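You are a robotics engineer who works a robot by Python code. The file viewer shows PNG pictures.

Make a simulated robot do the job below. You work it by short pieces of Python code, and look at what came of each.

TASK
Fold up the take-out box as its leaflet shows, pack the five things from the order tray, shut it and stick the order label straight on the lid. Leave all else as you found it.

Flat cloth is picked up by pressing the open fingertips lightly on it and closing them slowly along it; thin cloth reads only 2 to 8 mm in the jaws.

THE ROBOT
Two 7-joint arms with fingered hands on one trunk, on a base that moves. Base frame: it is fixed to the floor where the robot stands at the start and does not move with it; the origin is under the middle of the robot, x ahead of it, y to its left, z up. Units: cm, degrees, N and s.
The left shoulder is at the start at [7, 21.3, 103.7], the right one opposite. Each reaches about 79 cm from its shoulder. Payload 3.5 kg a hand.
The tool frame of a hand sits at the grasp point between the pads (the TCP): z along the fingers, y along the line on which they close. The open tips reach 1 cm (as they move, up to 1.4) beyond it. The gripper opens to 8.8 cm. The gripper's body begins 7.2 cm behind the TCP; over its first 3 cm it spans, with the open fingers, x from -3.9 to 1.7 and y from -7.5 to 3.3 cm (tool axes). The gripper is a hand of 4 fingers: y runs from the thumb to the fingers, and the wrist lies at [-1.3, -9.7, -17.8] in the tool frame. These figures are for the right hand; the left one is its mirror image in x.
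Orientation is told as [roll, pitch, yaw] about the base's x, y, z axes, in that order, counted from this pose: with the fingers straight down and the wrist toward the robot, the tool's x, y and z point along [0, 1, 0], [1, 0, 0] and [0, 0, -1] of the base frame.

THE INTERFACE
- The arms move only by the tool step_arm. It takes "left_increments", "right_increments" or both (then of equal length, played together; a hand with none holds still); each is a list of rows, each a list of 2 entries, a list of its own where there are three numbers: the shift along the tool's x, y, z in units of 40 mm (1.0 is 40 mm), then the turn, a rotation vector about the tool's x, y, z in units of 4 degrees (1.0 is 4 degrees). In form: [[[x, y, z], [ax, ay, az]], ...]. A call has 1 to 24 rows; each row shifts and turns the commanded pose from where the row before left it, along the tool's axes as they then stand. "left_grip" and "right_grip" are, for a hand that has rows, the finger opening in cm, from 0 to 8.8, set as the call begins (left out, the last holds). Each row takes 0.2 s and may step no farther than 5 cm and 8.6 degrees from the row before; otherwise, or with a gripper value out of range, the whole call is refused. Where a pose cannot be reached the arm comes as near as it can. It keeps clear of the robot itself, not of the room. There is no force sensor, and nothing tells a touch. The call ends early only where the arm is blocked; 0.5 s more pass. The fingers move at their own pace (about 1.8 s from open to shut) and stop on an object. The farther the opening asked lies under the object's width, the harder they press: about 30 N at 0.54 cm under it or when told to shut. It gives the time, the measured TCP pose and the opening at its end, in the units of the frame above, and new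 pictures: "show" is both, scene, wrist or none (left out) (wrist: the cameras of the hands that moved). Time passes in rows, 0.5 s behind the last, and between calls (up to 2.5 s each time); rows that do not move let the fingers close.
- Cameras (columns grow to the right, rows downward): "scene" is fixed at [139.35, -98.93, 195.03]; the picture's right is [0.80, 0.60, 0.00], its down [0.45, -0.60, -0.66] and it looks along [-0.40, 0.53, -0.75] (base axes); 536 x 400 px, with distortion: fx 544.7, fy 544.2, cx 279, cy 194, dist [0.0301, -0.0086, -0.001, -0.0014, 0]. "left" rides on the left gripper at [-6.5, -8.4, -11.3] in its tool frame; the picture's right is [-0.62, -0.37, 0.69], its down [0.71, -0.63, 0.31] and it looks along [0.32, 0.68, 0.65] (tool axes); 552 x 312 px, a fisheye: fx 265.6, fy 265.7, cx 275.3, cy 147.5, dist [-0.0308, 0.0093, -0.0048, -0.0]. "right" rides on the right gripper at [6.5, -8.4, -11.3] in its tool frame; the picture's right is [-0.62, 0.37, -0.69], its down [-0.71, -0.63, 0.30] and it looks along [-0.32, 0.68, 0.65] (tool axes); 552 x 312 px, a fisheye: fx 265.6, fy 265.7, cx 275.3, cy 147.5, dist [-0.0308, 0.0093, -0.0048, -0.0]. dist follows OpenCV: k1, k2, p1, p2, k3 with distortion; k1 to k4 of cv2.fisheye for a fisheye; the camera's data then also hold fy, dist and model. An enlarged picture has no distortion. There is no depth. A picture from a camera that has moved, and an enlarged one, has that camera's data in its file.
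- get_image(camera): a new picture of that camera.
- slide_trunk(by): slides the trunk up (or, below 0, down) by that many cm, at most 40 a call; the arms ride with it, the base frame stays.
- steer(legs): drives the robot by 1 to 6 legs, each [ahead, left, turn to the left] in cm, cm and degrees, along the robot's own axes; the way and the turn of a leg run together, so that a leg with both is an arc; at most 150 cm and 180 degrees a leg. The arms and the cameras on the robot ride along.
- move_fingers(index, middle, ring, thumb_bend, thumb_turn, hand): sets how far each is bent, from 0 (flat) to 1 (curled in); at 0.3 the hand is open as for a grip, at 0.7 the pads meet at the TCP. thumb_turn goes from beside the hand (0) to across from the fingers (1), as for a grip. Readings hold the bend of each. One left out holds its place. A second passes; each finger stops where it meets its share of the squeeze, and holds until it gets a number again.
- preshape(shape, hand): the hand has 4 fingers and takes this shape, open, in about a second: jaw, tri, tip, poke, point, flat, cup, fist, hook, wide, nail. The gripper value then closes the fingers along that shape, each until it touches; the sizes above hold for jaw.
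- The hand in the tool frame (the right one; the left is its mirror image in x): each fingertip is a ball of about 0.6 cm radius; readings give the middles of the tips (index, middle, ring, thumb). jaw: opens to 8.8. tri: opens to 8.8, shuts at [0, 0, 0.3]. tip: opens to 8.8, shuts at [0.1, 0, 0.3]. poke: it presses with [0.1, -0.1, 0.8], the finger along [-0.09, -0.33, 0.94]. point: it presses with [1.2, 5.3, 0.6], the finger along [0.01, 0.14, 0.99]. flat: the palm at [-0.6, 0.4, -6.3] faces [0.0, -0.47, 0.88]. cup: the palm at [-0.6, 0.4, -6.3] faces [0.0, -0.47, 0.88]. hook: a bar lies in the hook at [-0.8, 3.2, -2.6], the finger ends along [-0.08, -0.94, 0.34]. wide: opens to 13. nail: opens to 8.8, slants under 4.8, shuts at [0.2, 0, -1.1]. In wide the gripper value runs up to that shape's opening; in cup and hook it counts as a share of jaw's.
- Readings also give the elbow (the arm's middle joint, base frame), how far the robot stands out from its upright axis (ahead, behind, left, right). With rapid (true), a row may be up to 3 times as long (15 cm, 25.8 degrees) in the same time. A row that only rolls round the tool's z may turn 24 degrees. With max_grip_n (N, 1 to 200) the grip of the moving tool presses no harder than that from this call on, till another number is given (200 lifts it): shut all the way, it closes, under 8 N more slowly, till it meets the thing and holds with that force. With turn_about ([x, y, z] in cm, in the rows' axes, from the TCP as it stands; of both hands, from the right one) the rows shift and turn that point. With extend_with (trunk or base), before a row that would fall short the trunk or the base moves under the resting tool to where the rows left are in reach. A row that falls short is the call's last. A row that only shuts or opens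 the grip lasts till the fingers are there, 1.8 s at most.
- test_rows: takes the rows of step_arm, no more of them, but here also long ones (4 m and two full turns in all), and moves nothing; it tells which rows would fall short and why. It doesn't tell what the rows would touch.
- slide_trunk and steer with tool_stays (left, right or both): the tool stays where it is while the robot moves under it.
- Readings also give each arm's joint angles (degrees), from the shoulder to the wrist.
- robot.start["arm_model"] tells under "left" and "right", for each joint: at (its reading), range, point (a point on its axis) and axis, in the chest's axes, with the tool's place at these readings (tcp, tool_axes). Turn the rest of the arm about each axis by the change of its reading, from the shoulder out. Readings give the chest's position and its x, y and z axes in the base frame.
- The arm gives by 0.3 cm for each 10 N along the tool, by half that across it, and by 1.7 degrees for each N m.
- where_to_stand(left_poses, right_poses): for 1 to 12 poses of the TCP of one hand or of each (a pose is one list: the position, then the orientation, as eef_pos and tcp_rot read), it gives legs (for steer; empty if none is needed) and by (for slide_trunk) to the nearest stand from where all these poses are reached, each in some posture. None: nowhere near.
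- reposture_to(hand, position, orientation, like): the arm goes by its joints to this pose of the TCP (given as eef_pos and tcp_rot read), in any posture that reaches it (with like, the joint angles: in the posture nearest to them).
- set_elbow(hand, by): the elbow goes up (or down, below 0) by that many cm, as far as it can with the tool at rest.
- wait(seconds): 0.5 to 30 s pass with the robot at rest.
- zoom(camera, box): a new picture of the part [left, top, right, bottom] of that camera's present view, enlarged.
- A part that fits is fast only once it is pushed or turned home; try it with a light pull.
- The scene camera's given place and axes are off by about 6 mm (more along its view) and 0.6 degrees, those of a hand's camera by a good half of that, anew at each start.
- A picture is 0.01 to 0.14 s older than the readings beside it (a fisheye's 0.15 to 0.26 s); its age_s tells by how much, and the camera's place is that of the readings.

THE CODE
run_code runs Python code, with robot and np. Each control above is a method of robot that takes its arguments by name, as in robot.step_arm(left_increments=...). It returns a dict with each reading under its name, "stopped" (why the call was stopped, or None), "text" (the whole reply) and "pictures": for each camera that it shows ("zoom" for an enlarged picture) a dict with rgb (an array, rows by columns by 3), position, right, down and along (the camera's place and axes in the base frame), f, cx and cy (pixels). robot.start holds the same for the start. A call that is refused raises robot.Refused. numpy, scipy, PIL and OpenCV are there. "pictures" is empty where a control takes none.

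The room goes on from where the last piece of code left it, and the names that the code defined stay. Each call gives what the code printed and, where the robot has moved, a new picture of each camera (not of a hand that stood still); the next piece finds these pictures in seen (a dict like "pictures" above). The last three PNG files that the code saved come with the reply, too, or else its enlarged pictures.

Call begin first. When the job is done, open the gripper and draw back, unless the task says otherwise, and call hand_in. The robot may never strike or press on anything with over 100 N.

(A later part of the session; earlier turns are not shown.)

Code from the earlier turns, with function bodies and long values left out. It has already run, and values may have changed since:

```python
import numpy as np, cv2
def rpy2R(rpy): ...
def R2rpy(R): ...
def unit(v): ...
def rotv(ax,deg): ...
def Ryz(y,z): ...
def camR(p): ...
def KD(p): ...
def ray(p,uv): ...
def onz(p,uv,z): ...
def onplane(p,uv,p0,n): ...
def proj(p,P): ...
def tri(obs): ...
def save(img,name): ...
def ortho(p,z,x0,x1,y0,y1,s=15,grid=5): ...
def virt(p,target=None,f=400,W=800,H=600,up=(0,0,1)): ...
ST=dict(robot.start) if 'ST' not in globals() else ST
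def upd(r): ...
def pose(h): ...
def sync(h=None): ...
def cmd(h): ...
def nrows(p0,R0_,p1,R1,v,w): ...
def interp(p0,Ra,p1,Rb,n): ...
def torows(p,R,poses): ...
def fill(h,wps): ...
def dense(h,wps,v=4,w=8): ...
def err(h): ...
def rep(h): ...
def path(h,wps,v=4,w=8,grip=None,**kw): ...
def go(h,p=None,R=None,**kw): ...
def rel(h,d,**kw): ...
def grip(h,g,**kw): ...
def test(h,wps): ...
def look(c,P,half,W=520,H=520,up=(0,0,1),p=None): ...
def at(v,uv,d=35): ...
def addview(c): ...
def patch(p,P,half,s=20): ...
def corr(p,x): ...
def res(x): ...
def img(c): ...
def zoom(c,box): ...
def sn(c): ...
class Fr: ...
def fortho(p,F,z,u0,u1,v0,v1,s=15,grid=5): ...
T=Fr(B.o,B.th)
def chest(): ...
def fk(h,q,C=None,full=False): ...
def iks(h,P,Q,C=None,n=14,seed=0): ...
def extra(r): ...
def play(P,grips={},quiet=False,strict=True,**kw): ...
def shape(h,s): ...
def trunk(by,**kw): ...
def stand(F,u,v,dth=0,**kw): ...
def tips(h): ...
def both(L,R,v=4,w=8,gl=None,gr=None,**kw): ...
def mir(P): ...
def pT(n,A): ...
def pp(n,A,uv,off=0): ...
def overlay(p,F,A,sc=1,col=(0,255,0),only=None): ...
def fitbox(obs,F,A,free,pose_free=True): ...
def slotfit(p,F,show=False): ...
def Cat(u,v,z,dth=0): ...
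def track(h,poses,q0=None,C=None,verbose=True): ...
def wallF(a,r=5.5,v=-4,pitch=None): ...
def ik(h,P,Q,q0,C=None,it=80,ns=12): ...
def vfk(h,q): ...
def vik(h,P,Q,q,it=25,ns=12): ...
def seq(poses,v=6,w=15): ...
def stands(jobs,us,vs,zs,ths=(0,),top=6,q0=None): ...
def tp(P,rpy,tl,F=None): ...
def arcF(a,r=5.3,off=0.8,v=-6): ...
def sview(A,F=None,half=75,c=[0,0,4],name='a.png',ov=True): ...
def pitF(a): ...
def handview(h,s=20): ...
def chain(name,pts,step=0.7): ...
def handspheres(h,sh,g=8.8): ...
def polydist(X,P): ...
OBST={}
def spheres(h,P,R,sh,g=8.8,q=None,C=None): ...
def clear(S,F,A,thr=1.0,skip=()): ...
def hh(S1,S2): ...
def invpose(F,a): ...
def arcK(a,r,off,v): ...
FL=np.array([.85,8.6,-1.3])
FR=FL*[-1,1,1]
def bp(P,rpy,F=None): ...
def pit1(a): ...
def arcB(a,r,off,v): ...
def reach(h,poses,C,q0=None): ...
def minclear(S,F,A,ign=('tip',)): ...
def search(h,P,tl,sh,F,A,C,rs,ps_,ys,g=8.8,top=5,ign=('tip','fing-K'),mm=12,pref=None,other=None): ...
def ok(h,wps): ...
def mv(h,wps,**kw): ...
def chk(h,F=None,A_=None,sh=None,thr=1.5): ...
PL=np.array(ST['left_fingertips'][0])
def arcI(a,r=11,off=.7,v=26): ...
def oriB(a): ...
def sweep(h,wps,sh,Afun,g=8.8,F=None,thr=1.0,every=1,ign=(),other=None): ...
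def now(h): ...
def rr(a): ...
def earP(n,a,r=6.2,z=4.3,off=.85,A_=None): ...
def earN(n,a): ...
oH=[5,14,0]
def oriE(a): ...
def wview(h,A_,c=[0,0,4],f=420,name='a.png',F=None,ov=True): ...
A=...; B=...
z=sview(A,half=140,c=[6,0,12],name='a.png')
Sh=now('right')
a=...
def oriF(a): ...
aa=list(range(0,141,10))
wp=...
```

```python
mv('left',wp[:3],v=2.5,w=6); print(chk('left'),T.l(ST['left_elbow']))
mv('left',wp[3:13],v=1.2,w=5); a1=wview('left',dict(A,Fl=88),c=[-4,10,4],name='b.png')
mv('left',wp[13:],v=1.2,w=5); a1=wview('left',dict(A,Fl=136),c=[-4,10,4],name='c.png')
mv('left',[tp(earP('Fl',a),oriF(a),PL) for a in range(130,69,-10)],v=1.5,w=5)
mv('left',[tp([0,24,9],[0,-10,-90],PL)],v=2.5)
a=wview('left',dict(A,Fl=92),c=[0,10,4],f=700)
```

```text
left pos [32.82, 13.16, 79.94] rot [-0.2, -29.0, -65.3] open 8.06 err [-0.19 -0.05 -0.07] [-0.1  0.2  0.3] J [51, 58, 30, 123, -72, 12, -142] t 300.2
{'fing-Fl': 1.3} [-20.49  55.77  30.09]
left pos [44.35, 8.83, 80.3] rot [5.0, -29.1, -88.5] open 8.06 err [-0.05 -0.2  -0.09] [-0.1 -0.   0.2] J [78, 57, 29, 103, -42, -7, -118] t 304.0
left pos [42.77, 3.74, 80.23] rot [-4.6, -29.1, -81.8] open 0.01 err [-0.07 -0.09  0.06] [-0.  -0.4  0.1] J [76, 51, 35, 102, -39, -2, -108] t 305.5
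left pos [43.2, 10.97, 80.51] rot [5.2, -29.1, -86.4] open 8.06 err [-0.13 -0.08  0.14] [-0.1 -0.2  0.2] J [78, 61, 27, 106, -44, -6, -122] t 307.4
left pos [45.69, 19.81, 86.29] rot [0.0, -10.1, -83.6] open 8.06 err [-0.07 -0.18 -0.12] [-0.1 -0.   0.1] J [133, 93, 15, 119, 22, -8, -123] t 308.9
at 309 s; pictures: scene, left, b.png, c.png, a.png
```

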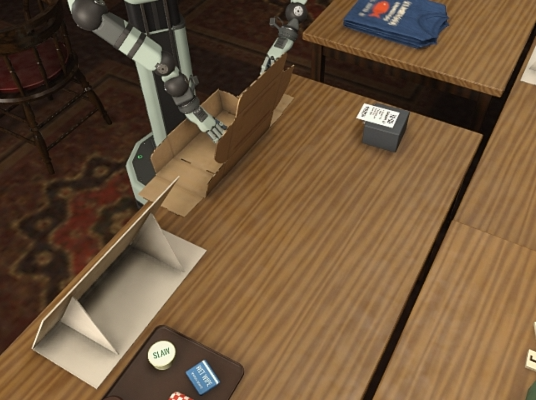

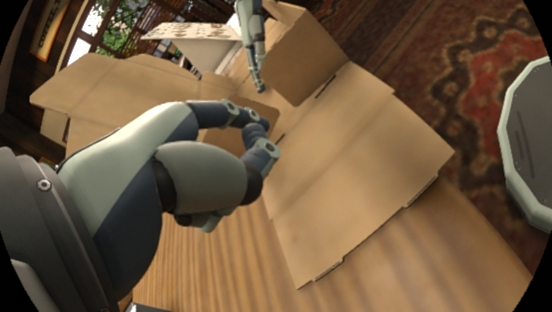

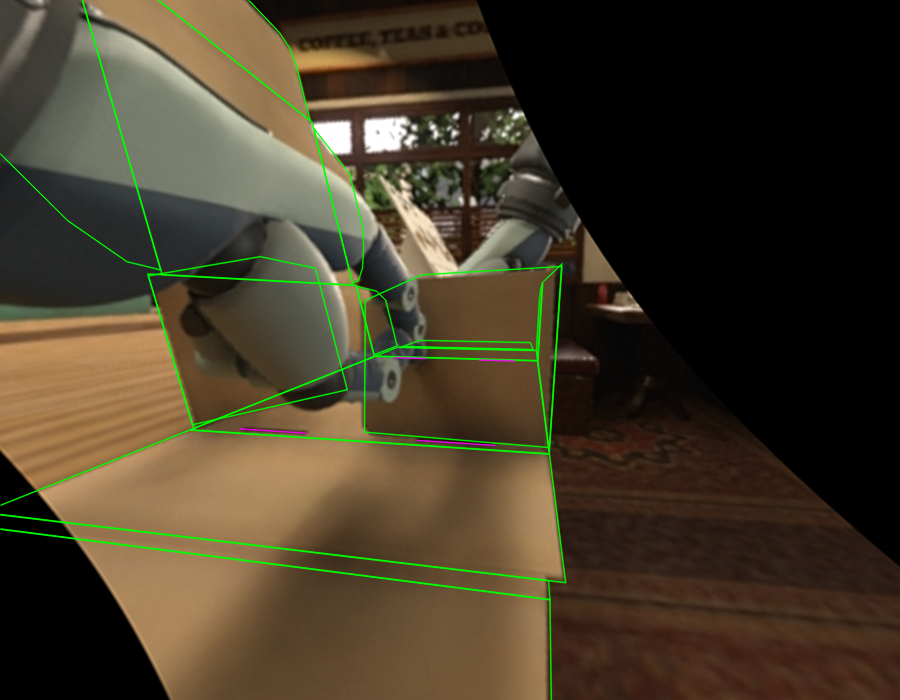

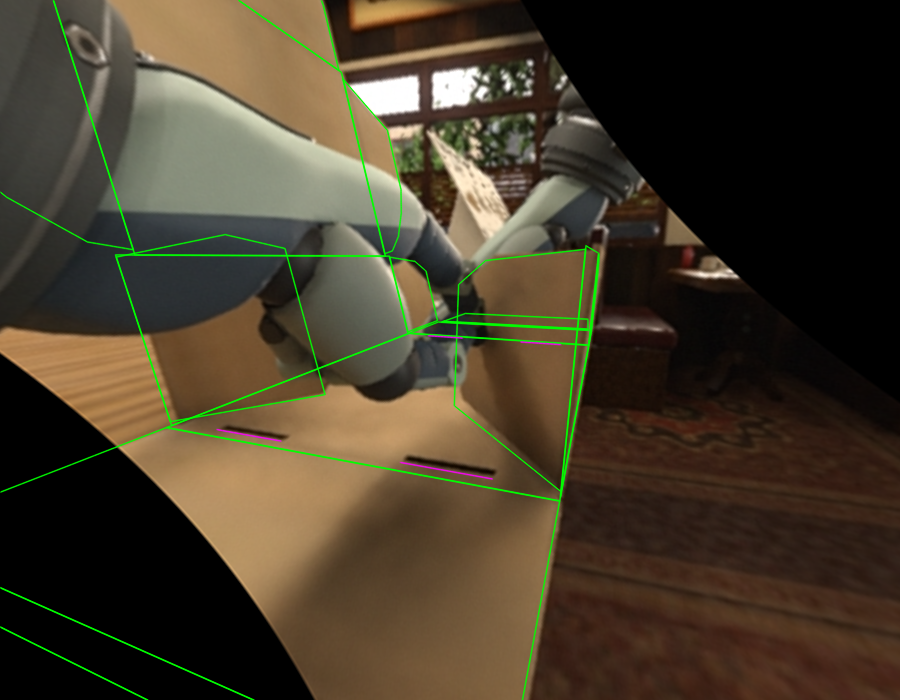

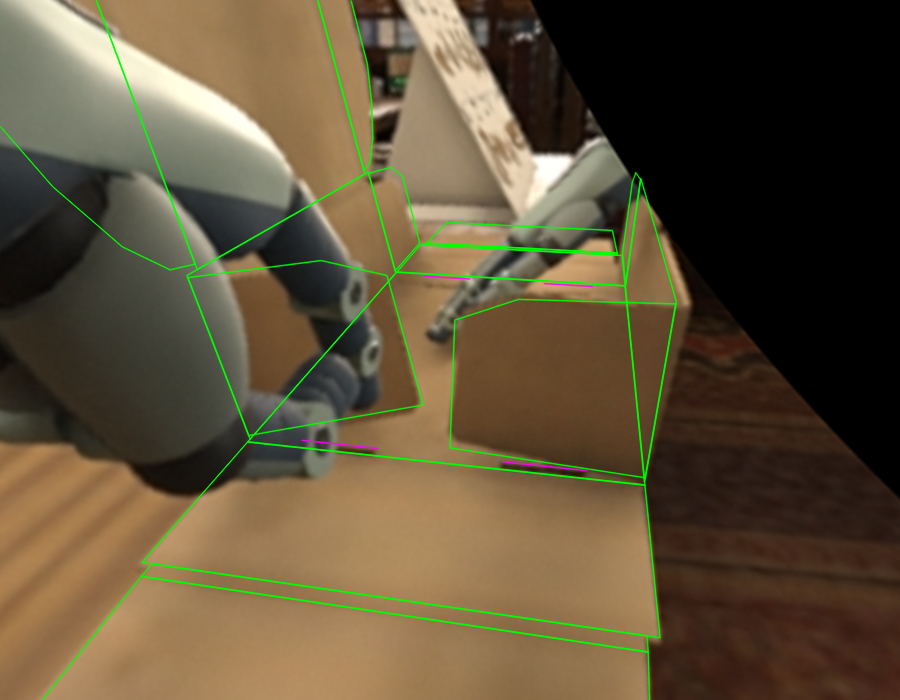

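```python
A.update(Fl=96,F=85)
mv('left',[(T.w([-22,44,20]),T.rot([0,-5,-70]))],v=3)
B2=Fr(T.w([-19.5,13,0]),T.th)
mv('right',[tp([2.5,-2,-0.8],oH,FR,B2)],v=0.8,w=0.5)
z=sview(A,F=B2,half=140,c=[6,0,12])
```

```text
left hand would fall short: row 1 (row 1: joint 4 at its end (1 is at the shoulder); short by 1.2 cm and 2.0 degrees; the last pose is in reach with the trunk moved by 5.0 cm; with extend_with the robot looks for a place from which the rows are in reach)
Traceback (most recent call last):
  File "code75", line 3, in <module>
    mv('left',[(T.w([-22,44,20]),T.rot([0,-5,-70]))],v=3)
    ~~^^^^^^^^^^^^^^^^^^^^^^^^^^^^^^^^^^^^^^^^^^^^^^^^^^^
  File "code48", line 9, in mv
    if not ok(h,wps): raise RuntimeError('not in reach; nothing moved')
                      ^^^^^^^^^^^^^^^^^^^^^^^^^^^^^^^^^^^^^^^^^^^^^^^^^
RuntimeError: not in reach; nothing moved
at 309 s; pictures: scene
```

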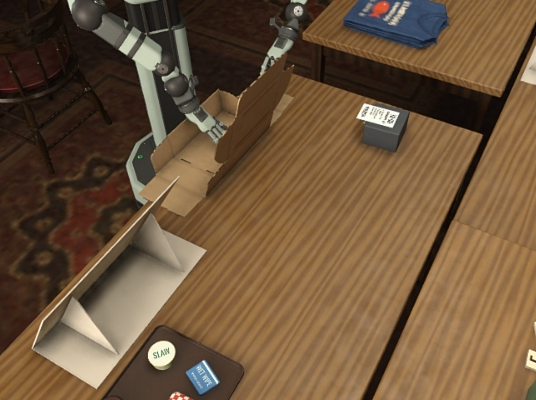

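```python
mv('left',[(T.w([-12,42,15]),T.rot([0,-5,-65]))],v=3)
B2=Fr(T.w([-19.5,13,0]),T.th)
mv('right',[tp([2.5,-2,-0.8],oH,FR,B2)],v=0.8,w=0.5)
z=sview(A,F=B2,half=140,c=[6,0,12])
```

```text
left pos [48.8, 30.95, 93.42] rot [-0.2, -4.9, -56.2] open 8.06 err [-0.1   0.06  0.09] [-0.   0.2  0. ] J [123, 120, 61, 124, 59, 0, -110] t 310.4
right pos [40.33, -1.05, 78.92] rot [4.7, 11.6, 7.7] open 0.0 err [ 0.33 -0.17  0.49] [ 0.1 -2.4 -1. ] J [88, -3, 52, 84, 33, 15, -41] t 313.6
at 314 s; pictures: scene, right, left, a.png
```

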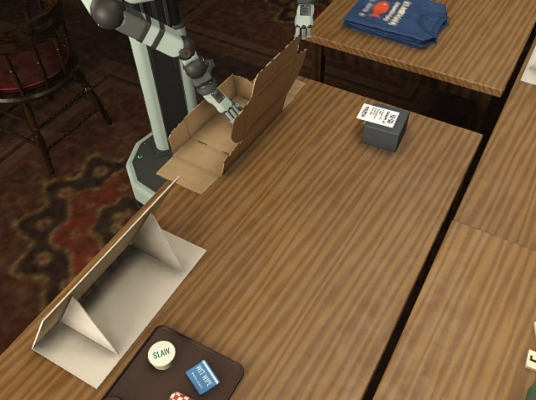

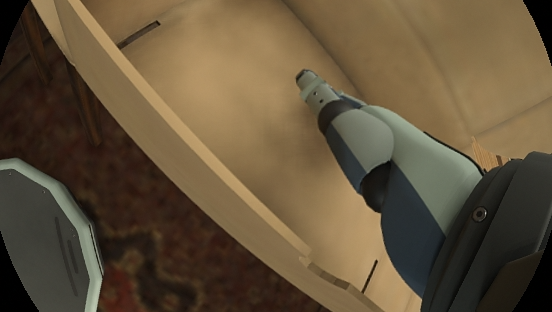

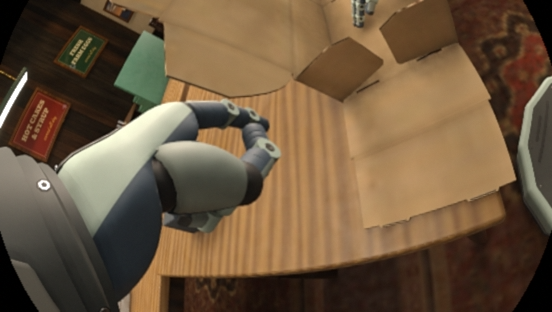

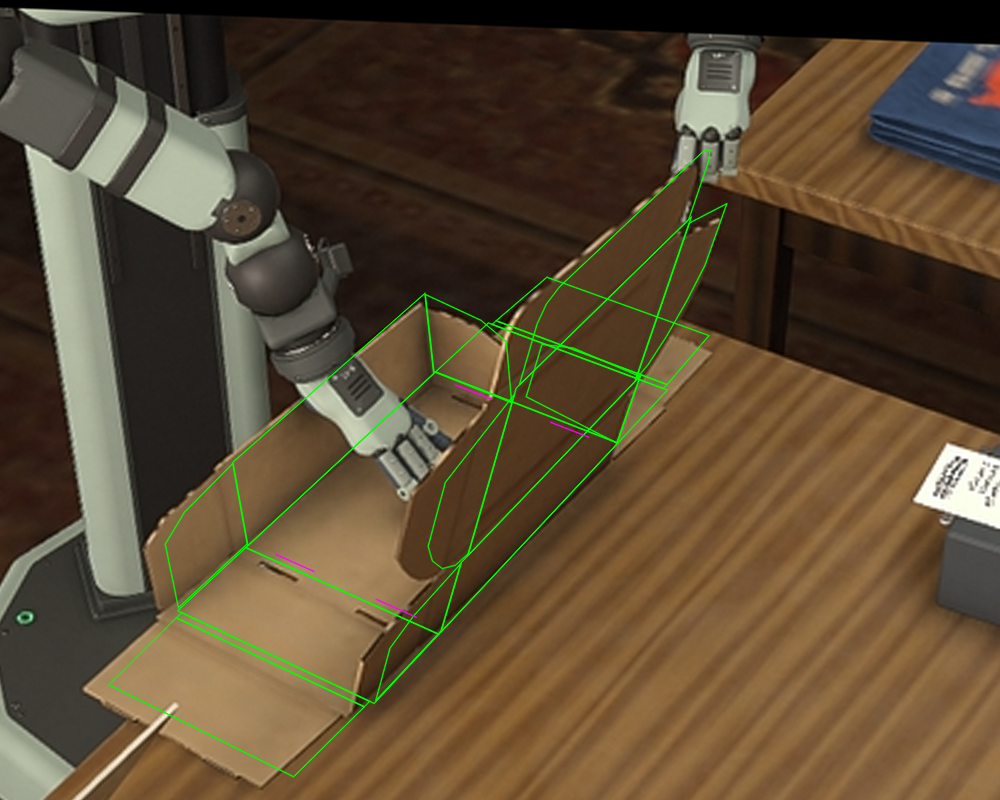

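```python
B,A=fitbox([(z,(84,689),'Ir',(-8.3,-30.45)),(z,(262,785),'Ir',(8.3,-30.45)),(z,(278,571),'base',(-4.73,-12.68)),(z,(145,545),'Fr',(-15.35,-21.55)),(z,(361,658),'Kr',(15.35,-21.55)),(z,(711,354),'Il',(8.3,30.45)),(z,(720,217),'Dl',(31.3,19.7)),(z,(421,304),'F',(-17.15,13.05))],B2,A,['F','K'])
rel('right',[0,0,3],v=1,quiet=True); mv('right',[tp([0,-4,16],[0,10,0],FR),tp([-8,-10,18],[0,5,-10],FR)],v=3)
def m_(o): return [-o[0],o[1],-o[2]]
PR=np.array([1.2,5.23,0.03])
aK=list(range(0,141,10)); aF=list(range(0,136,10))
wK=[tp(earP('Kr',-5,off=2.5),m_(oriE(0)),PR)]+[tp(earP('Kr',a),m_(oriE(a)),PR) for a in aK]
wF=[tp(earP('Fr',-3,off=2.5),m_(oriF(0)),PR)]+[tp(earP('Fr',a),m_(oriF(a)),PR) for a in aF]
hL=[tp([2.5,2,-0.7],m_(oH),FL)]
G,W,I=stands({'right':wK,'left':hL},range(-68,-47,3),range(-30,1,5),range(108,127,6),ths=(30,40,50),top=5)
G,W,I=stands({'right':wF,'left':hL},range(-74,-53,3),range(-30,1,5),range(108,127,6),ths=(30,40,50),top=5)
```

```text
Fr([46.2, -0.47, 78.33],6.24) T: [-19.44  11.42] -2.53 {'F': 83.8, 'K': 77.3, 'L': 0.2, 'Kl': 96.2, 'Fl': 96.0} res [0.3 0.3 0.2 0.6 0.3 0.6 0.2 0.6]
right pos [30.71, -9.53, 95.61] rot [0.2, 4.7, -3.7] open 0.0 err [-0.02  0.33 -0.17] [ 0.2 -0.3  0. ] J [117, 20, 60, 131, 52, 26, -13] t 317.1
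[-53.0, -30.0, 120.0, 40.0] margin 33 | r 33 [77, 35, 35, 57, -35, -53, -65]->[61, 33, 54, 105, -47, 42, -110] elb [-8, -39, 28] | l 47 [100, 24, 31, 90, 12, -3, -62]->[100, 24, 31, 90, 12, -3, -62] elb [-47, 17, 44]
[-50.0, -30.0, 120.0, 40.0] margin 32 | r 32 [82, 35, 30, 68, -34, -45, -68]->[55, 32, 58, 107, -52, 43, -119] elb [-7, -39, 25] | l 48 [102, 27, 27, 96, 9, 0, -63]->[102, 27, 27, 96, 9, 0, -63] elb [-46, 17, 45]
[-50.0, -30.0, 120.0, 30.0] margin 32 | r 32 [77, 22, 36, 55, -30, -53, -66]->[62, 20, 53, 101, -42, 43, -108] elb [-8, -40, 27] | l 39 [108, 35, 13, 105, 1, 5, -62]->[108, 35, 13, 105, 1, 5, -62] elb [-42, 18, 47]
[-50.0, -25.0, 120.0, 30.0] margin 32 | r 32 [81, 28, 31, 63, -32, -51, -70]->[57, 30, 54, 109, -48, 39, -119] elb [-8, -40, 26] | l 32 [106, 35, 20, 112, 6, 14, -60]->[106, 35, 20, 112, 6, 14, -60] elb [-42, 23, 46]
[-56.0, -30.0, 120.0, 50.0] margin 31 | r 33 [75, 48, 37, 57, -37, -56, -66]->[57, 47, 57, 109, -51, 38, -112] elb [-9, -38, 29] | l 31 [91, 8, 42, 71, 21, -12, -66]->[91, 8, 42, 71, 21, -12, -66] elb [-51, 13, 40]
[-71.0, -30.0, 120.0, 30.0] margin 28 | r 32 [70, 32, 37, 109, -52, 35, -116]->[76, 23, 45, 73, -27, -4, -88] elb [-27, -46, 31] | l 28 [88, 10, 33, 49, 14, -24, -53]->[88, 10, 33, 49, 14, -24, -53] elb [-52, 10, 38]
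[-71.0, -25.0, 120.0, 30.0] margin 28 | r 28 [66, 43, 39, 114, -53, 27, -124]->[78, 31, 43, 81, -30, -4, -93] elb [-28, -46, 30] | l 33 [90, 10, 39, 59, 20, -15, -53]->[90, 10, 39, 59, 20, -15, -53] elb [-52, 14, 39]
[-68.0, -30.0, 120.0, 30.0] margin 27 | r 27 [64, 32, 41, 112, -56, 36, -125]->[77, 24, 45, 80, -27, 2, -91] elb [-25, -46, 28] | l 36 [92, 16, 33, 62, 14, -17, -54]->[92, 16, 33, 62, 14, -17, -54] elb [-51, 12, 40]
[-68.0, -30.0, 126.0, 30.0] margin 27 | r 27 [57, 27, 39, 98, -57, 32, -119]->[66, 19, 47, 65, -30, -4, -92] elb [-27, -44, 31] | l 28 [81, 11, 31, 48, 9, -20, -54]->[81, 11, 31, 48, 9, -20, -54] elb [-50, 10, 41]
[-74.0, -30.0, 114.0, 30.0] margin 26 | r 27 [85, 35, 32, 117, -46, 36, -107]->[86, 26, 44, 77, -24, -6, -83] elb [-28, -46, 31] | l 26 [94, 7, 33, 46, 17, -31, -51]->[94, 7, 33, 46, 17, -31, -51] elb [-54, 9, 35]
at 317 s; pictures: scene, right
```

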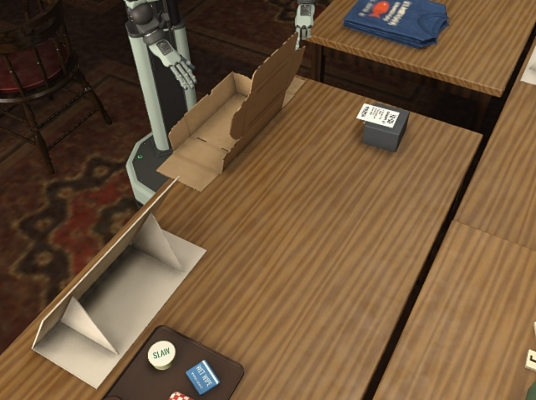

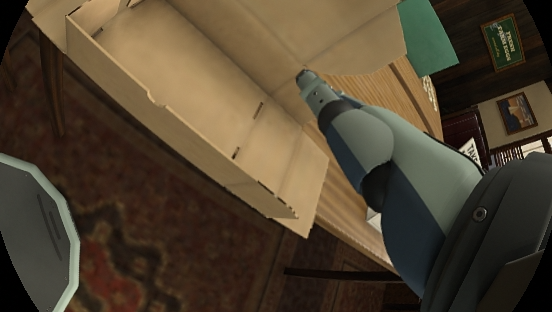

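```python
def armclear(h,Q,G):
    """Q: steps x N x 7 ; min clearance of the arm to leaflet, dispenser, table"""
    S,N,_=Q.shape; _,_,pts,_=vfk(h,Q.reshape(-1,7)); pts=pts.reshape(S,N,7,3)
    cp=np.array([np.r_[T.w([u,v,0])[:2],z] for u,v,z,t in G]); cR=np.array([rotv([0,0,1],T.th+t) for t in G[:,3]])
    W=T.l(cp[None,:,None]+np.einsum('nij,snkj->snki',cR,pts)); best=np.full(N,99.)
    for a,b,ra,rb in((5,3,3.9,5.5),(3,1,5.5,6)):
        for f in np.linspace(0,1,7):
            X=(W[:,:,a]*(1-f)+W[:,:,b]*f).reshape(-1,3); r=ra+(rb-ra)*f
            for n,o in OBST.items():
                d=np.linalg.norm(np.maximum(np.maximum(np.array(o[0])-X,X-np.array(o[1])),0),axis=1) if len(o)==2 else polydist(X,np.array(o,float))
                best=np.minimum(best,(d-r).reshape(S,N).min(0))
    return best
def stands2(jobs,us,vs,zs,ths,top=5,need=4,q0=None):
    G,W,I=stands(jobs,us,vs,zs,ths,top=0,q0=q0); c=np.min([armclear(h,I[h][1],G) for h in jobs],axis=0)
    sc=W-8*np.maximum(need-c,0)
    for i in np.argsort(-sc)[:top]: print(G[i].tolist(),'margin %.0f clr %.1f'%(W[i],c[i]),*['| %s %.0f %s->%s'%(h[0],m[i],np.round(Q[0,i]).astype(int).tolist(),np.round(Q[-1,i]).astype(int).tolist()) for h,(m,Q,E) in I.items()])
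def oriKr(a): return [np.interp(a,[0,45,90,145],[22,15,5,5]),np.interp(a,[0,45,90],[-8,-20,-28]),np.interp(a,[0,45,90,145],[100,90,75,60])]
A['K']=80
wK=[tp(earP('Kr',-5,off=2.5),oriKr(0),PR)]+[tp(earP('Kr',a),oriKr(a),PR) for a in aK]
for a,w_ in list(zip(aK,wK[1:]))[::3]: print(a,clear(spheres('right',*w_,'point'),B,dict(A,Kr=a),1.0))
stands2({'right':wK,'left':hL},range(-65,-44,4),range(-30,11,5),(115,121,127),(20,30,40,50,60))
stands2({'right':wF,'left':hL},range(-74,-53,4),range(-30,11,5),(115,121,127),(20,30,40,50))
```

```text
0 {'ttip-Kr': 0.8, 'fing-Kr': 0.3, 'tip-Kr': 0.0}
30 {'fing-Kr': 0.4, 'tip-Kr': 0.0}
60 {'fing-Kr': 0.6, 'tip-Kr': 0.0}
90 {'fing-Kr': 0.7, 'tip-Kr': 0.0}
120 {'fing-Kr': 0.8, 'tip-Kr': 0.0}
[-57.0, 0.0, 127.0, 30.0] margin 28 clr 3.7 | r 28 [68, 51, 31, 48, -37, -64, -85]->[39, 65, 58, 104, -51, 2, -120] | l 28 [72, 5, 58, 95, 38, 37, -41]->[72, 5, 58, 95, 38, 37, -41]
[-57.0, 0.0, 121.0, 20.0] margin 29 clr 3.4 | r 29 [84, 41, 21, 55, -36, -65, -80]->[68, 61, 38, 115, -44, 8, -118] | l 30 [87, 11, 52, 114, 43, 38, -18]->[87, 11, 52, 114, 43, 38, -18]
[-57.0, 5.0, 121.0, 20.0] margin 25 clr 3.9 | r 29 [81, 46, 23, 51, -35, -71, -83]->[71, 68, 33, 113, -43, 0, -118] | l 25 [84, 2, 56, 109, 51, 38, -10]->[84, 2, 56, 109, 51, 38, -10]
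[-57.0, 0.0, 121.0, 30.0] margin 26 clr 3.5 | r 26 [89, 54, 12, 65, -38, -60, -84]->[59, 72, 40, 118, -51, 6, -123] | l 27 [83, 4, 58, 105, 45, 34, -27]->[83, 4, 58, 105, 45, 34, -27]
[-61.0, -5.0, 121.0, 30.0] margin 29 clr 3.1 | r 29 [80, 48, 26, 51, -35, -66, -77]->[66, 64, 42, 112, -45, 12, -114] | l 31 [86, 8, 55, 98, 38, 24, -37]->[86, 8, 55, 98, 38, 24, -37]
[-74.0, -20.0, 121.0, 20.0] margin 37 clr 9.4 | r 37 [73, 38, 32, 106, -47, 18, -113]->[74, 23, 45, 67, -29, -18, -90] | l 40 [91, 17, 37, 68, 19, -7, -46]->[91, 17, 37, 68, 19, -7, -46]
[-74.0, -15.0, 121.0, 20.0] margin 35 clr 9.4 | r 35 [73, 46, 31, 109, -48, 11, -117]->[76, 30, 42, 72, -31, -20, -93] | l 37 [90, 14, 43, 71, 25, -1, -44]->[90, 14, 43, 71, 25, -1, -44]
[-74.0, -30.0, 115.0, 20.0] margin 35 clr 9.4 | r 35 [85, 23, 36, 109, -37, 33, -99]->[80, 12, 50, 63, -19, -14, -84] | l 37 [100, 22, 27, 63, 13, -22, -48]->[100, 22, 27, 63, 13, -22, -48]
[-74.0, -25.0, 121.0, 20.0] margin 34 clr 9.4 | r 34 [74, 29, 34, 102, -45, 24, -108]->[72, 15, 48, 58, -26, -18, -88] | l 36 [91, 18, 32, 62, 14, -14, -47]->[91, 18, 32, 62, 14, -14, -47]
[-70.0, -25.0, 121.0, 20.0] margin 33 clr 9.3 | r 33 [69, 30, 37, 108, -48, 28, -117]->[74, 18, 47, 71, -26, -9, -92] | l 44 [95, 24, 30, 75, 13, -6, -48]->[95, 24, 30, 75, 13, -6, -48]
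at 317 s; pictures: none, as the robot has not moved
```

```python
def RF():
    x,y,hd=ST['robot x, y, heading']; return Fr([x,y,ST['chest position'][2]],hd)
def park(h,x=38,y=22,z=-20,rpy=[0,0,0],via=[],**kw):
    F=RF(); s=1 if h=='left' else -1; return mv(h,via+[(F.w([x,s*y,z]),F.rot(rpy))],**kw)
park('left',via=[(T.w([-20,42,20]),T.rot([0,0,-50]))]); park('right')
shape('left','flat'); shape('right','point')
stand(T,-66,2,25); trunk(3); stand(T,-58,2,25)
print(ST['right_fingertips'],T.l(pose('left')[0]),T.l(pose('right')[0]))
```

```text
left hand would fall short: row 1, 2 (row 1: joint 4 at its end (1 is at the shoulder); short by 2.7 cm and 5.0 degrees; the last pose is in reach with the trunk moved by -15.0 cm; with extend_with the robot looks for a place from which the rows are in reach)
Traceback (most recent call last):
  File "code79", line 6, in <module>
    park('left',via=[(T.w([-20,42,20]),T.rot([0,0,-50]))]); park('right')
    ~~~~^^^^^^^^^^^^^^^^^^^^^^^^^^^^^^^^^^^^^^^^^^^^^^^^^^
  File "code79", line 5, in park
    F=RF(); s=1 if h=='left' else -1; return mv(h,via+[(F.w([x,s*y,z]),F.rot(rpy))],**kw)
                                             ~~^^^^^^^^^^^^^^^^^^^^^^^^^^^^^^^^^^^^^^^^^^
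  File "code48", line 9, in mv
    if not ok(h,wps): raise RuntimeError('not in reach; nothing moved')
                      ^^^^^^^^^^^^^^^^^^^^^^^^^^^^^^^^^^^^^^^^^^^^^^^^^
RuntimeError: not in reach; nothing moved
at 317 s; pictures: scene
```

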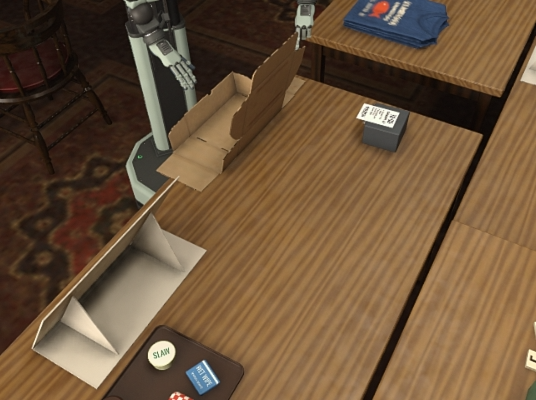

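```python
def park(h,x=44,y=22,z=-21,rpy=[0,0,0],via=[],**kw):
    F=RF(); s=1 if h=='left' else -1; return mv(h,via+[(F.w([x,s*y,z]),F.rot(rpy))],**kw)
def repost(h,P,R,like=None):
    r=upd(robot.reposture_to(hand=h,position=[float(a) for a in P],orientation=[float(a) for a in R2rpy(R)],**({'like':[float(a) for a in like]} if like is not None else {})))
    sync(h); print(extra(r),r['stopped']); rep(h)
stand(T,-80,30,-40)
park('left'); park('right')
shape('left','flat'); shape('right','point')
stand(T,-80,2,25); trunk(3)
print(ST['right_fingertips'],T.l(pose('left')[0]),T.l(pose('right')[0]))
```

```text
[] None [-16.46, 8.21, -31.2] [-80.05  29.55]
left pos [32.66, 3.94, 99.64] rot [0.2, -0.1, -30.9] open 8.06 err [ 0.09 -0.29 -0.36] [ 0.1 -0.2  0.3] J [127, 52, 53, 136, 62, 26, -12] t 320.8
right pos [9.82, -33.33, 99.98] rot [0.4, -0.1, -31.2] open 0.0 err [ 0.04  0.07 -0.08] [ 0.3 -0.3  0. ] J [131, 52, 49, 136, 60, 25, -14] t 323.0
[] None [-11.67, -19.19, 34.8] [-79.5    1.74]
[] None [-11.47, -19.03, 123.89]
[[1.26, 5.26, 0.0], [-0.75, -0.66, -4.83], [-2.12, -0.76, -5.22], [1.51, 2.66, -2.42]] [-49.38  40.38  24.36] [-30.54   0.87  24.63]
at 331 s; pictures: scene, right, left
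```

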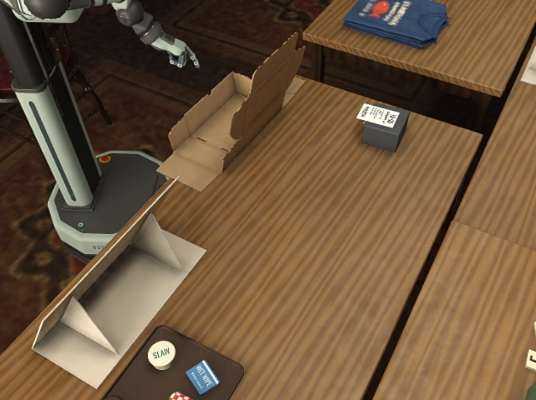

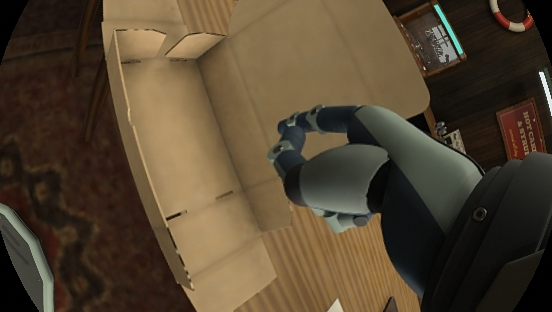

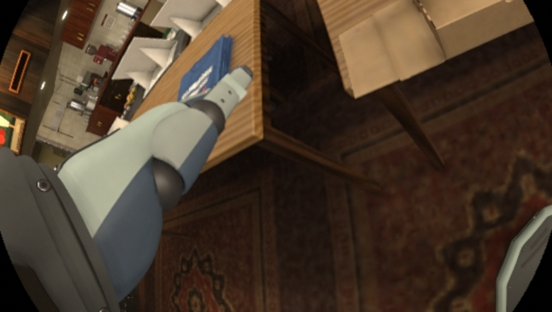

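```python
stand(T,-74,-12,22); trunk(-2)
PR=np.array(ST['right_fingertips'][0]); A['K']=77.3
mv('right',[tp([-8,-26,16],[0,-15,55],PR),tp([-12,-25,9],m_(oriF(0)),PR)],v=3,w=6)
oHl=m_(oH)
mv('left',[tp([-6,6,20],[0,8,5],FL),tp([1,2,14],oHl,FL),tp([2.5,2,2],oHl,FL)],v=3)
a=wview('left',A,c=[0,-8,2],f=500,name='a.png'); b=wview('right',A,c=[0,-10,3],f=600,name='b.png')
wF=[tp(earP('Fr',-3,off=2.5),m_(oriF(0)),PR)]+[tp(earP('Fr',a),m_(oriF(a)),PR) for a in aF]
sweep('right',wF[:1]+wF[1::3],'point',lambda i:dict(A,Fr=0 if i<2 else aF[::3][i-1]),other=now('left'),ign=('tip-Fr',),thr=1.0)
ok('right',wF)
```

```text
[] None [-3.97, -32.39, 30.7] [-73.9  -12.48]
[] None [-3.73, -31.98, 122.12]
right pos [37.26, -31.45, 84.53] rot [0.1, -29.2, 78.3] open 0.0 err [-0.03 -0.07 -0.25] [0.2 0.  0.1] J [83, 72, 25, 119, -38, -4, -125] t 336.4
left pos [39.69, -0.08, 81.14] rot [-4.7, 14.1, 6.2] open 0.03 err [-0.3   0.02 -0.09] [ 0.3  0.1 -0.1] J [90, 13, 53, 76, 34, 4, -46] t 339.9
0 [67, 56, 36, 110, -45, 5, -122] 0.0 {}
1 [69, 57, 38, 107, -42, 3, -119] 0.0 {'fing-Fr': 0.0}
2 [75, 54, 37, 96, -36, -11, -114] 0.0 {'fing-Fr': 0.3}
3 [77, 48, 38, 85, -34, -20, -110] 0.0 {'fing-Fr': 0.6}
4 [76, 42, 40, 78, -34, -23, -105] 0.0 {'fing-Fr': 0.8}
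5 [75, 38, 42, 76, -32, -22, -99] 0.0 {'fing-Fr': 0.7}
at 340 s; pictures: scene, right, left, a.png, b.png
```

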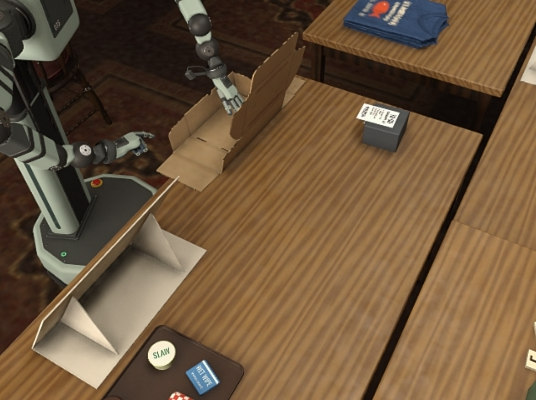

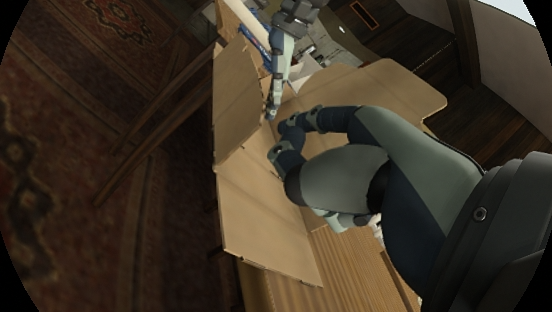

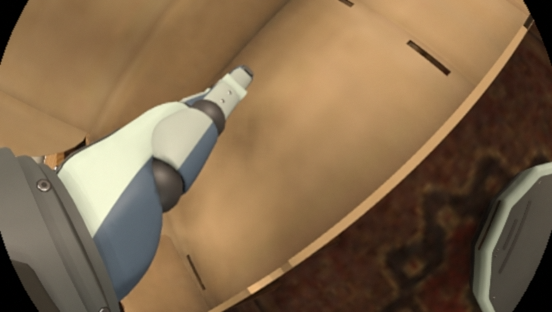

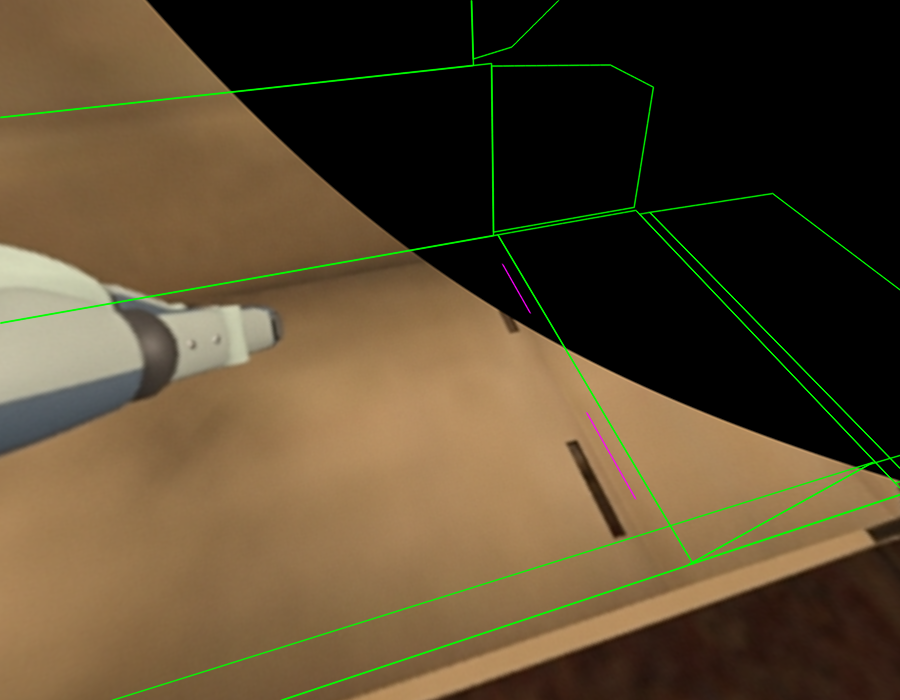

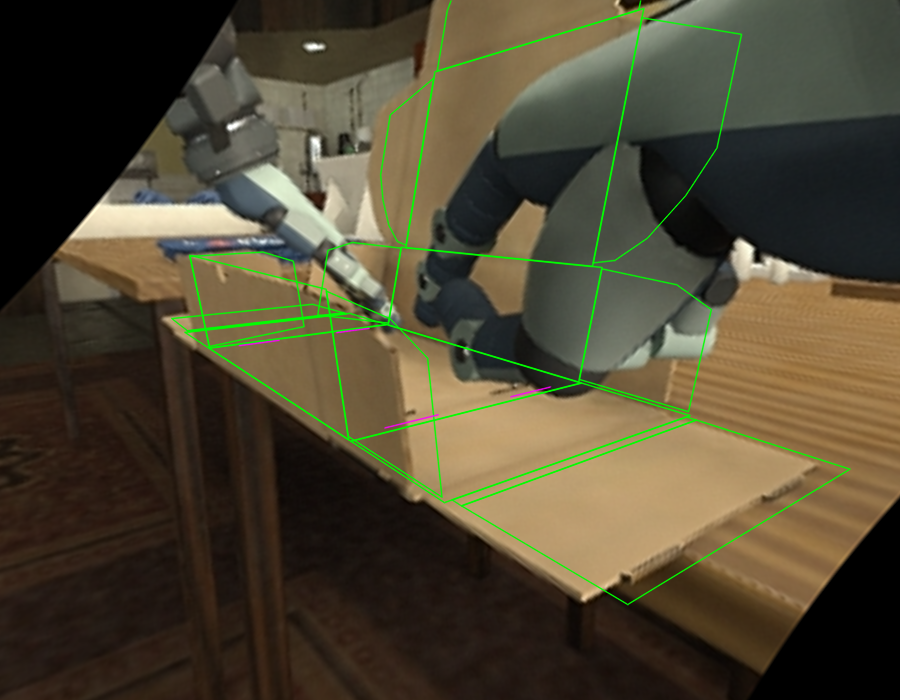

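```python
z=sview(A,half=110,c=[2,-3,6],name='a.png')
pS=img('scene')
zz=look('scene',pose('right')[0],40,W=600,H=600,p=pS); im=zz['rgb'].copy()
for uv in proj(zz,tips('right')): cv2.circle(im,tuple(np.round(uv).astype(int)),4,(0,255,0),1)
zz=look('scene',pose('left')[0]+[0,0,6],40,W=600,H=600,p=pS); im2=zz['rgb'].copy()
nm,W,r_=now('left')
for uv in proj(zz,np.vstack([tips('left'),W[nm=='wrist'][:1],img('left')['position']])): cv2.circle(im2,tuple(np.round(uv).astype(int)),4,(0,255,0),1)
save(np.hstack([im,im2]),'b.png')
```

```text
at 340 s; pictures: a.png, b.png
```

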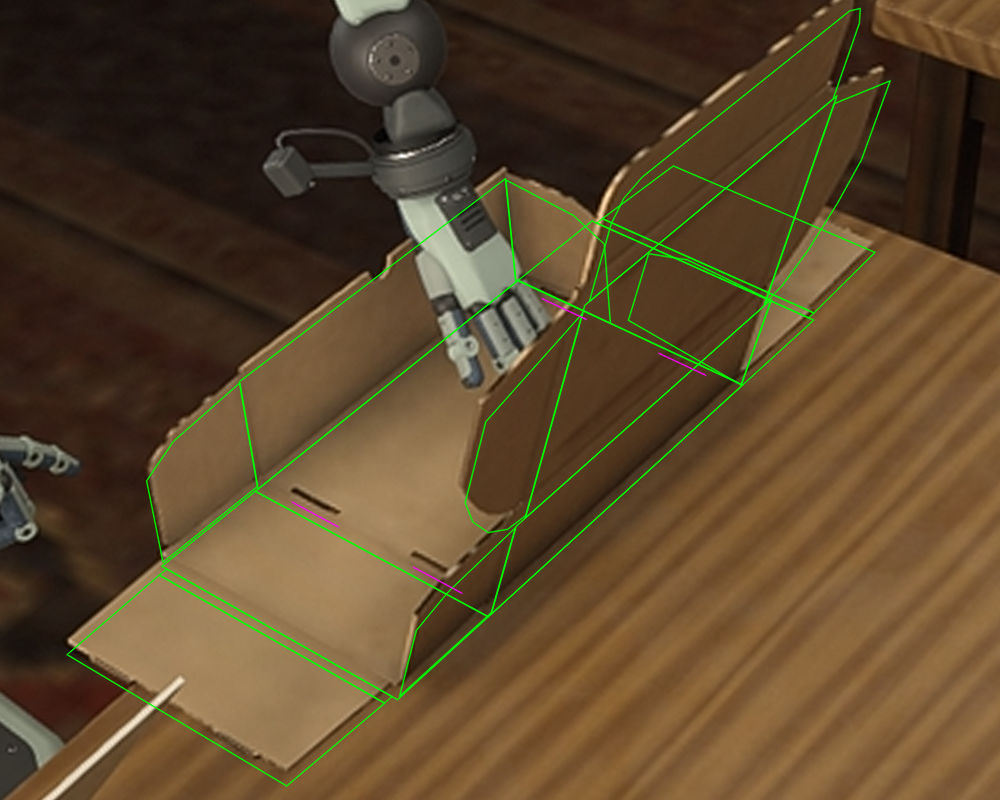

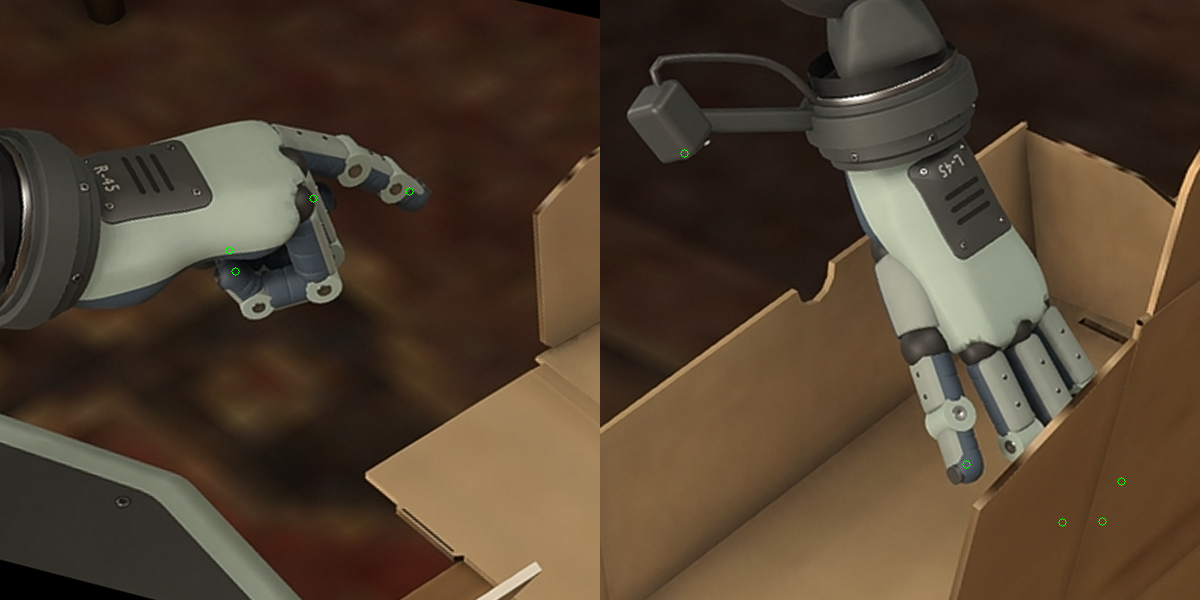

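```python
B,A=fitbox([(z,(68,641),'Ir',(-8.3,-30.45)),(z,(287,768),'Ir',(8.3,-30.45)),(z,(316,500),'base',(-4.73,-12.68)),(z,(147,468),'Fr',(-15.35,-21.55)),(z,(414,613),'Kr',(15.35,-21.55)),(z,(872,241),'Il',(8.3,30.45)),(z,(882,68),'Dl',(31.3,19.7)),(z,(504,169),'F',(-17.15,13.05))],B,A,['F','K'])
mv('left',[tp([3,1,2],oHl,FL),tp([3,1,-0.7],oHl,FL)],v=1)
aF=list(range(0,131,10))+[134]
wF=[tp(earP('Fr',-3,off=2.8),m_(oriF(0)),PR)]+[tp(earP('Fr',a,off=.85 if a>20 else 1.1),m_(oriF(a)),PR) for a in aF]
mv('right',wF[:1],v=2); mv('right',wF[1:],v=1.2,w=5); a1=wview('right',dict(A,Fr=130),c=[-4,-10,4],name='b.png')
mv('right',[tp(earP('Fr',a),m_(oriF(a)),PR) for a in range(125,69,-10)],v=1.5,w=5)
mv('right',[tp([0,-22,9],[0,-10,80],PR)],v=2.5)
z=sview(dict(A,Fr=92),half=110,c=[2,-3,6],name='a.png')
```

```text
Fr([45.35, 0.35, 78.33],6.28) T: [-20.17  12.36] -2.49 {'F': 84.1, 'K': 78.1, 'L': 0.2, 'Kl': 96.2, 'Fl': 96.0} res [0.2 0.3 0.3 0.2 0.2 0.1 0.2 0.2]
left pos [39.4, -0.27, 78.84] rot [-4.7, 13.1, 6.3] open 0.03 err [-0.34 -0.04  0.31] [ 0.4 -0.9 -0. ] J [87, 13, 51, 74, 30, 5, -48] t 341.2
right pos [35.12, -24.72, 79.64] rot [0.1, -28.9, 78.2] open 0.0 err [-0.14  0.05 -0.09] [-0.1  0.1 -0. ] J [68, 53, 33, 111, -49, 8, -123] t 343.4
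right pos [43.62, -13.76, 80.59] rot [3.9, -29.1, 94.9] open 8.07 err [-0.01  0.11  0.08] [ 0.1  0.1 -0.2] J [75, 35, 42, 77, -32, -18, -96] t 348.1
right pos [45.45, -19.87, 80.62] rot [-5.0, -29.0, 99.4] open 0.0 err [ 0.08 -0.05 -0.13] [-0.  -0.  -0.2] J [77, 43, 36, 82, -37, -19, -106] t 349.7
right pos [48.67, -26.67, 86.32] rot [-0.2, -10.2, 86.1] open 0.0 err [-0.01  0.1  -0.1 ] [ 0.2 -0.2 -0.2] J [107, 53, 24, 102, -9, -9, -98] t 351.1
at 351 s; pictures: scene, right, left, b.png, a.png
```

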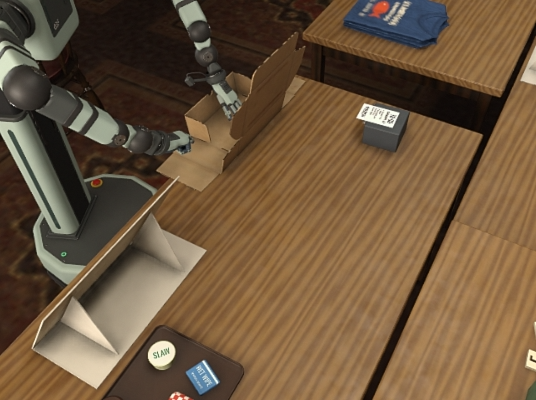

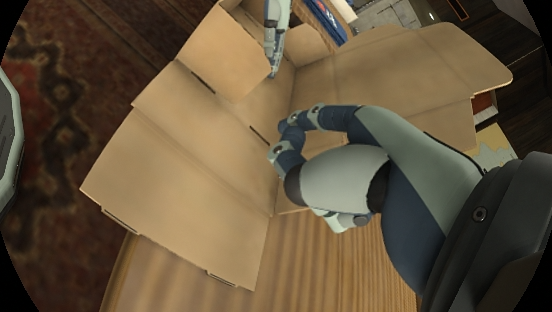

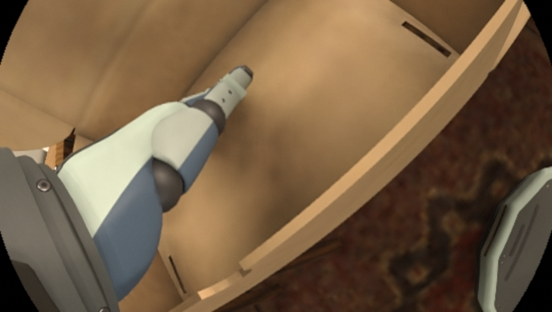

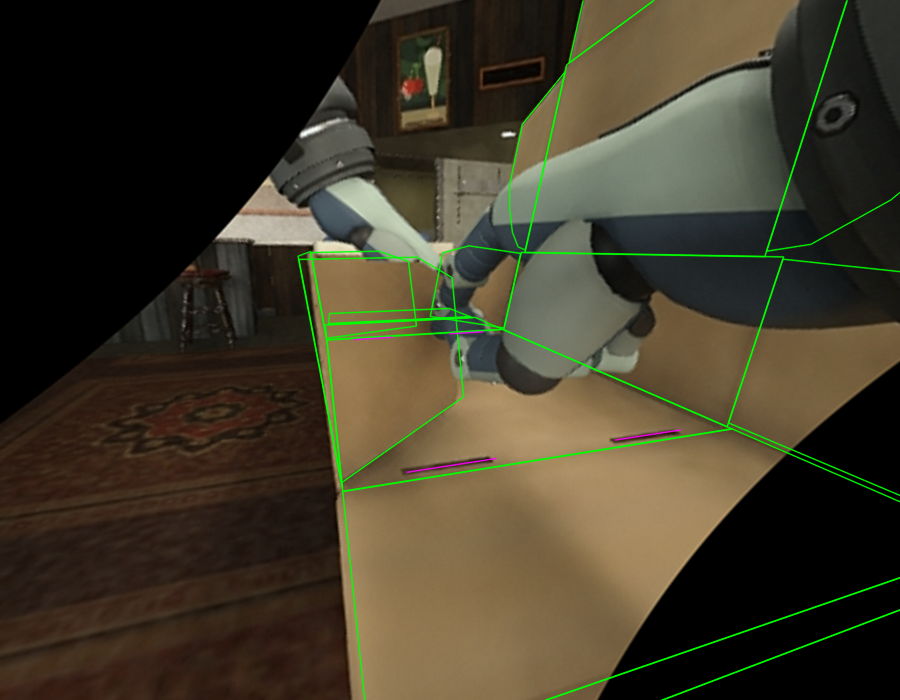

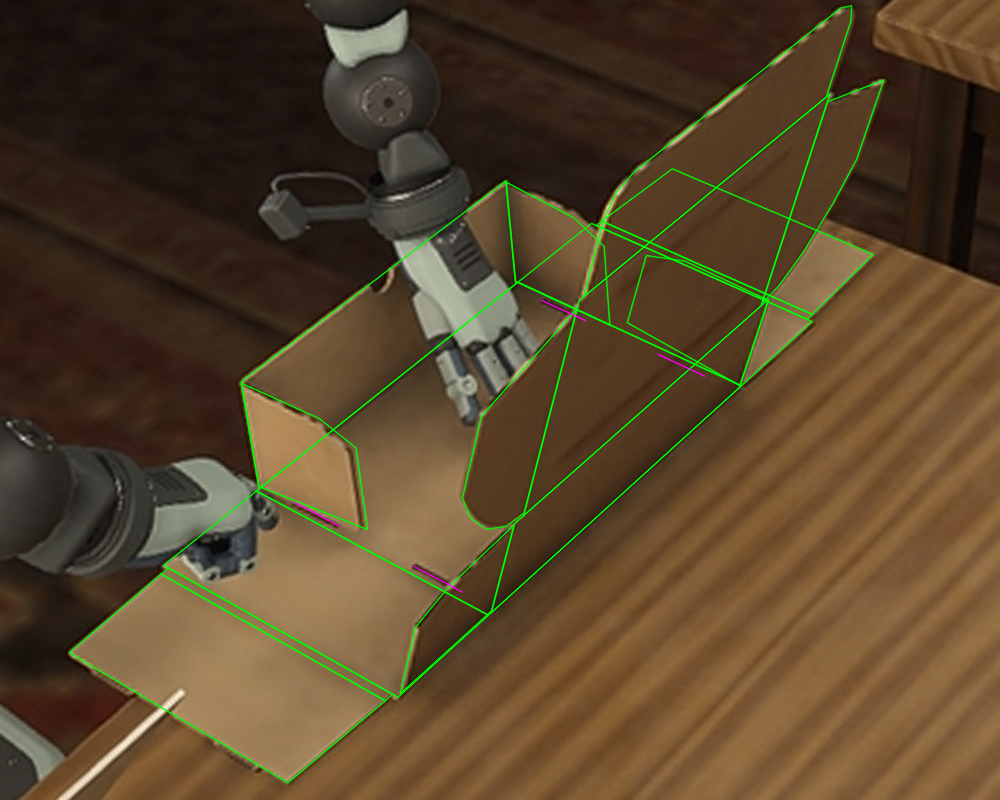

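```python
A['Fr']=90
rel('left',[0,0,3],v=1,quiet=True)
trunk(2,tool_stays='both'); stand(T,-59,1,25,tool_stays='both'); rep('left'); rep('right')
z=sview(A,half=110,c=[2,-3,6],name='a.png')
def KA(a): return dict(A,K=np.interp(a,[0,25,70,100,135],[79,86,86,80,74]))
aK=list(range(0,131,10))+[135]
wK=[tp([6,-25,7],oriKr(30),PR),tp([12.5,-24.5,5],oriKr(0),PR),tp(earP('Kr',-3,off=2.5),oriKr(0),PR)]+[tp(earP('Kr',a,A_=KA(a)),oriKr(a),PR) for a in aK]
sweep('right',wK[:3]+wK[3::2],'point',lambda i:A if i<4 else dict(KA(aK[::2][i-3]),Kr=aK[::2][i-3]),other=now('left'),ign=('tip-Kr',),thr=1.5)
ok('right',wK)
```

```text
[] None [-3.63, -32.04, 123.51]
[] None [8.66, -15.79, 33.8] [-58.89   2.  ]
left pos [39.45, -0.06, 81.59] rot [-4.9, 14.1, 6.7] open 0.03 err [0. 0. 0.] [0. 0. 0.] J [85, 4, 56, 108, 46, 35, -20] t 359.0
right pos [48.78, -26.8, 86.3] rot [0.0, -9.9, 86.2] open 0.0 err [0. 0. 0.] [0. 0. 0.] J [146, 71, -41, 124, -25, -10, -127] t 359.0
0 [96, 67, 11, 81, -24, -56, -107] 0.0 {'wrist-leaf': -0.8, 'fore-leaf': -1.9}
1 [79, 54, 27, 52, -26, -71, -94] 0.0 {'fore-leaf': -1.9}
2 [77, 48, 29, 53, -26, -67, -90] 0.0 {}
3 [83, 49, 21, 62, -29, -61, -91] 0.0 {'ttip-Kr': 0.7, 'fing-Kr': 0.2}
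4 [86, 55, 17, 73, -33, -52, -94] 0.0 {'fing-Kr': 0.5}
5 [84, 59, 17, 81, -37, -44, -99] 0.0 {'fing-Kr': 0.6, 'fore-leaf': 1.4}
6 [82, 64, 18, 91, -40, -33, -105] 0.0 {'fing-Kr': 0.7}
7 [75, 67, 24, 99, -43, -21, -112] 0.0 {'fing-Kr': 0.7}
8 [69, 67, 29, 104, -47, -11, -116] 0.0 {'fing-Kr': 0.8}
9 [65, 66, 34, 108, -48, -3, -117] 0.0 {'fing-Kr': 0.8}
10 [62, 64, 38, 109, -48, 3, -117] 0.0 {'fing-Kr': 0.8}
at 359 s; pictures: scene, left, a.png
```

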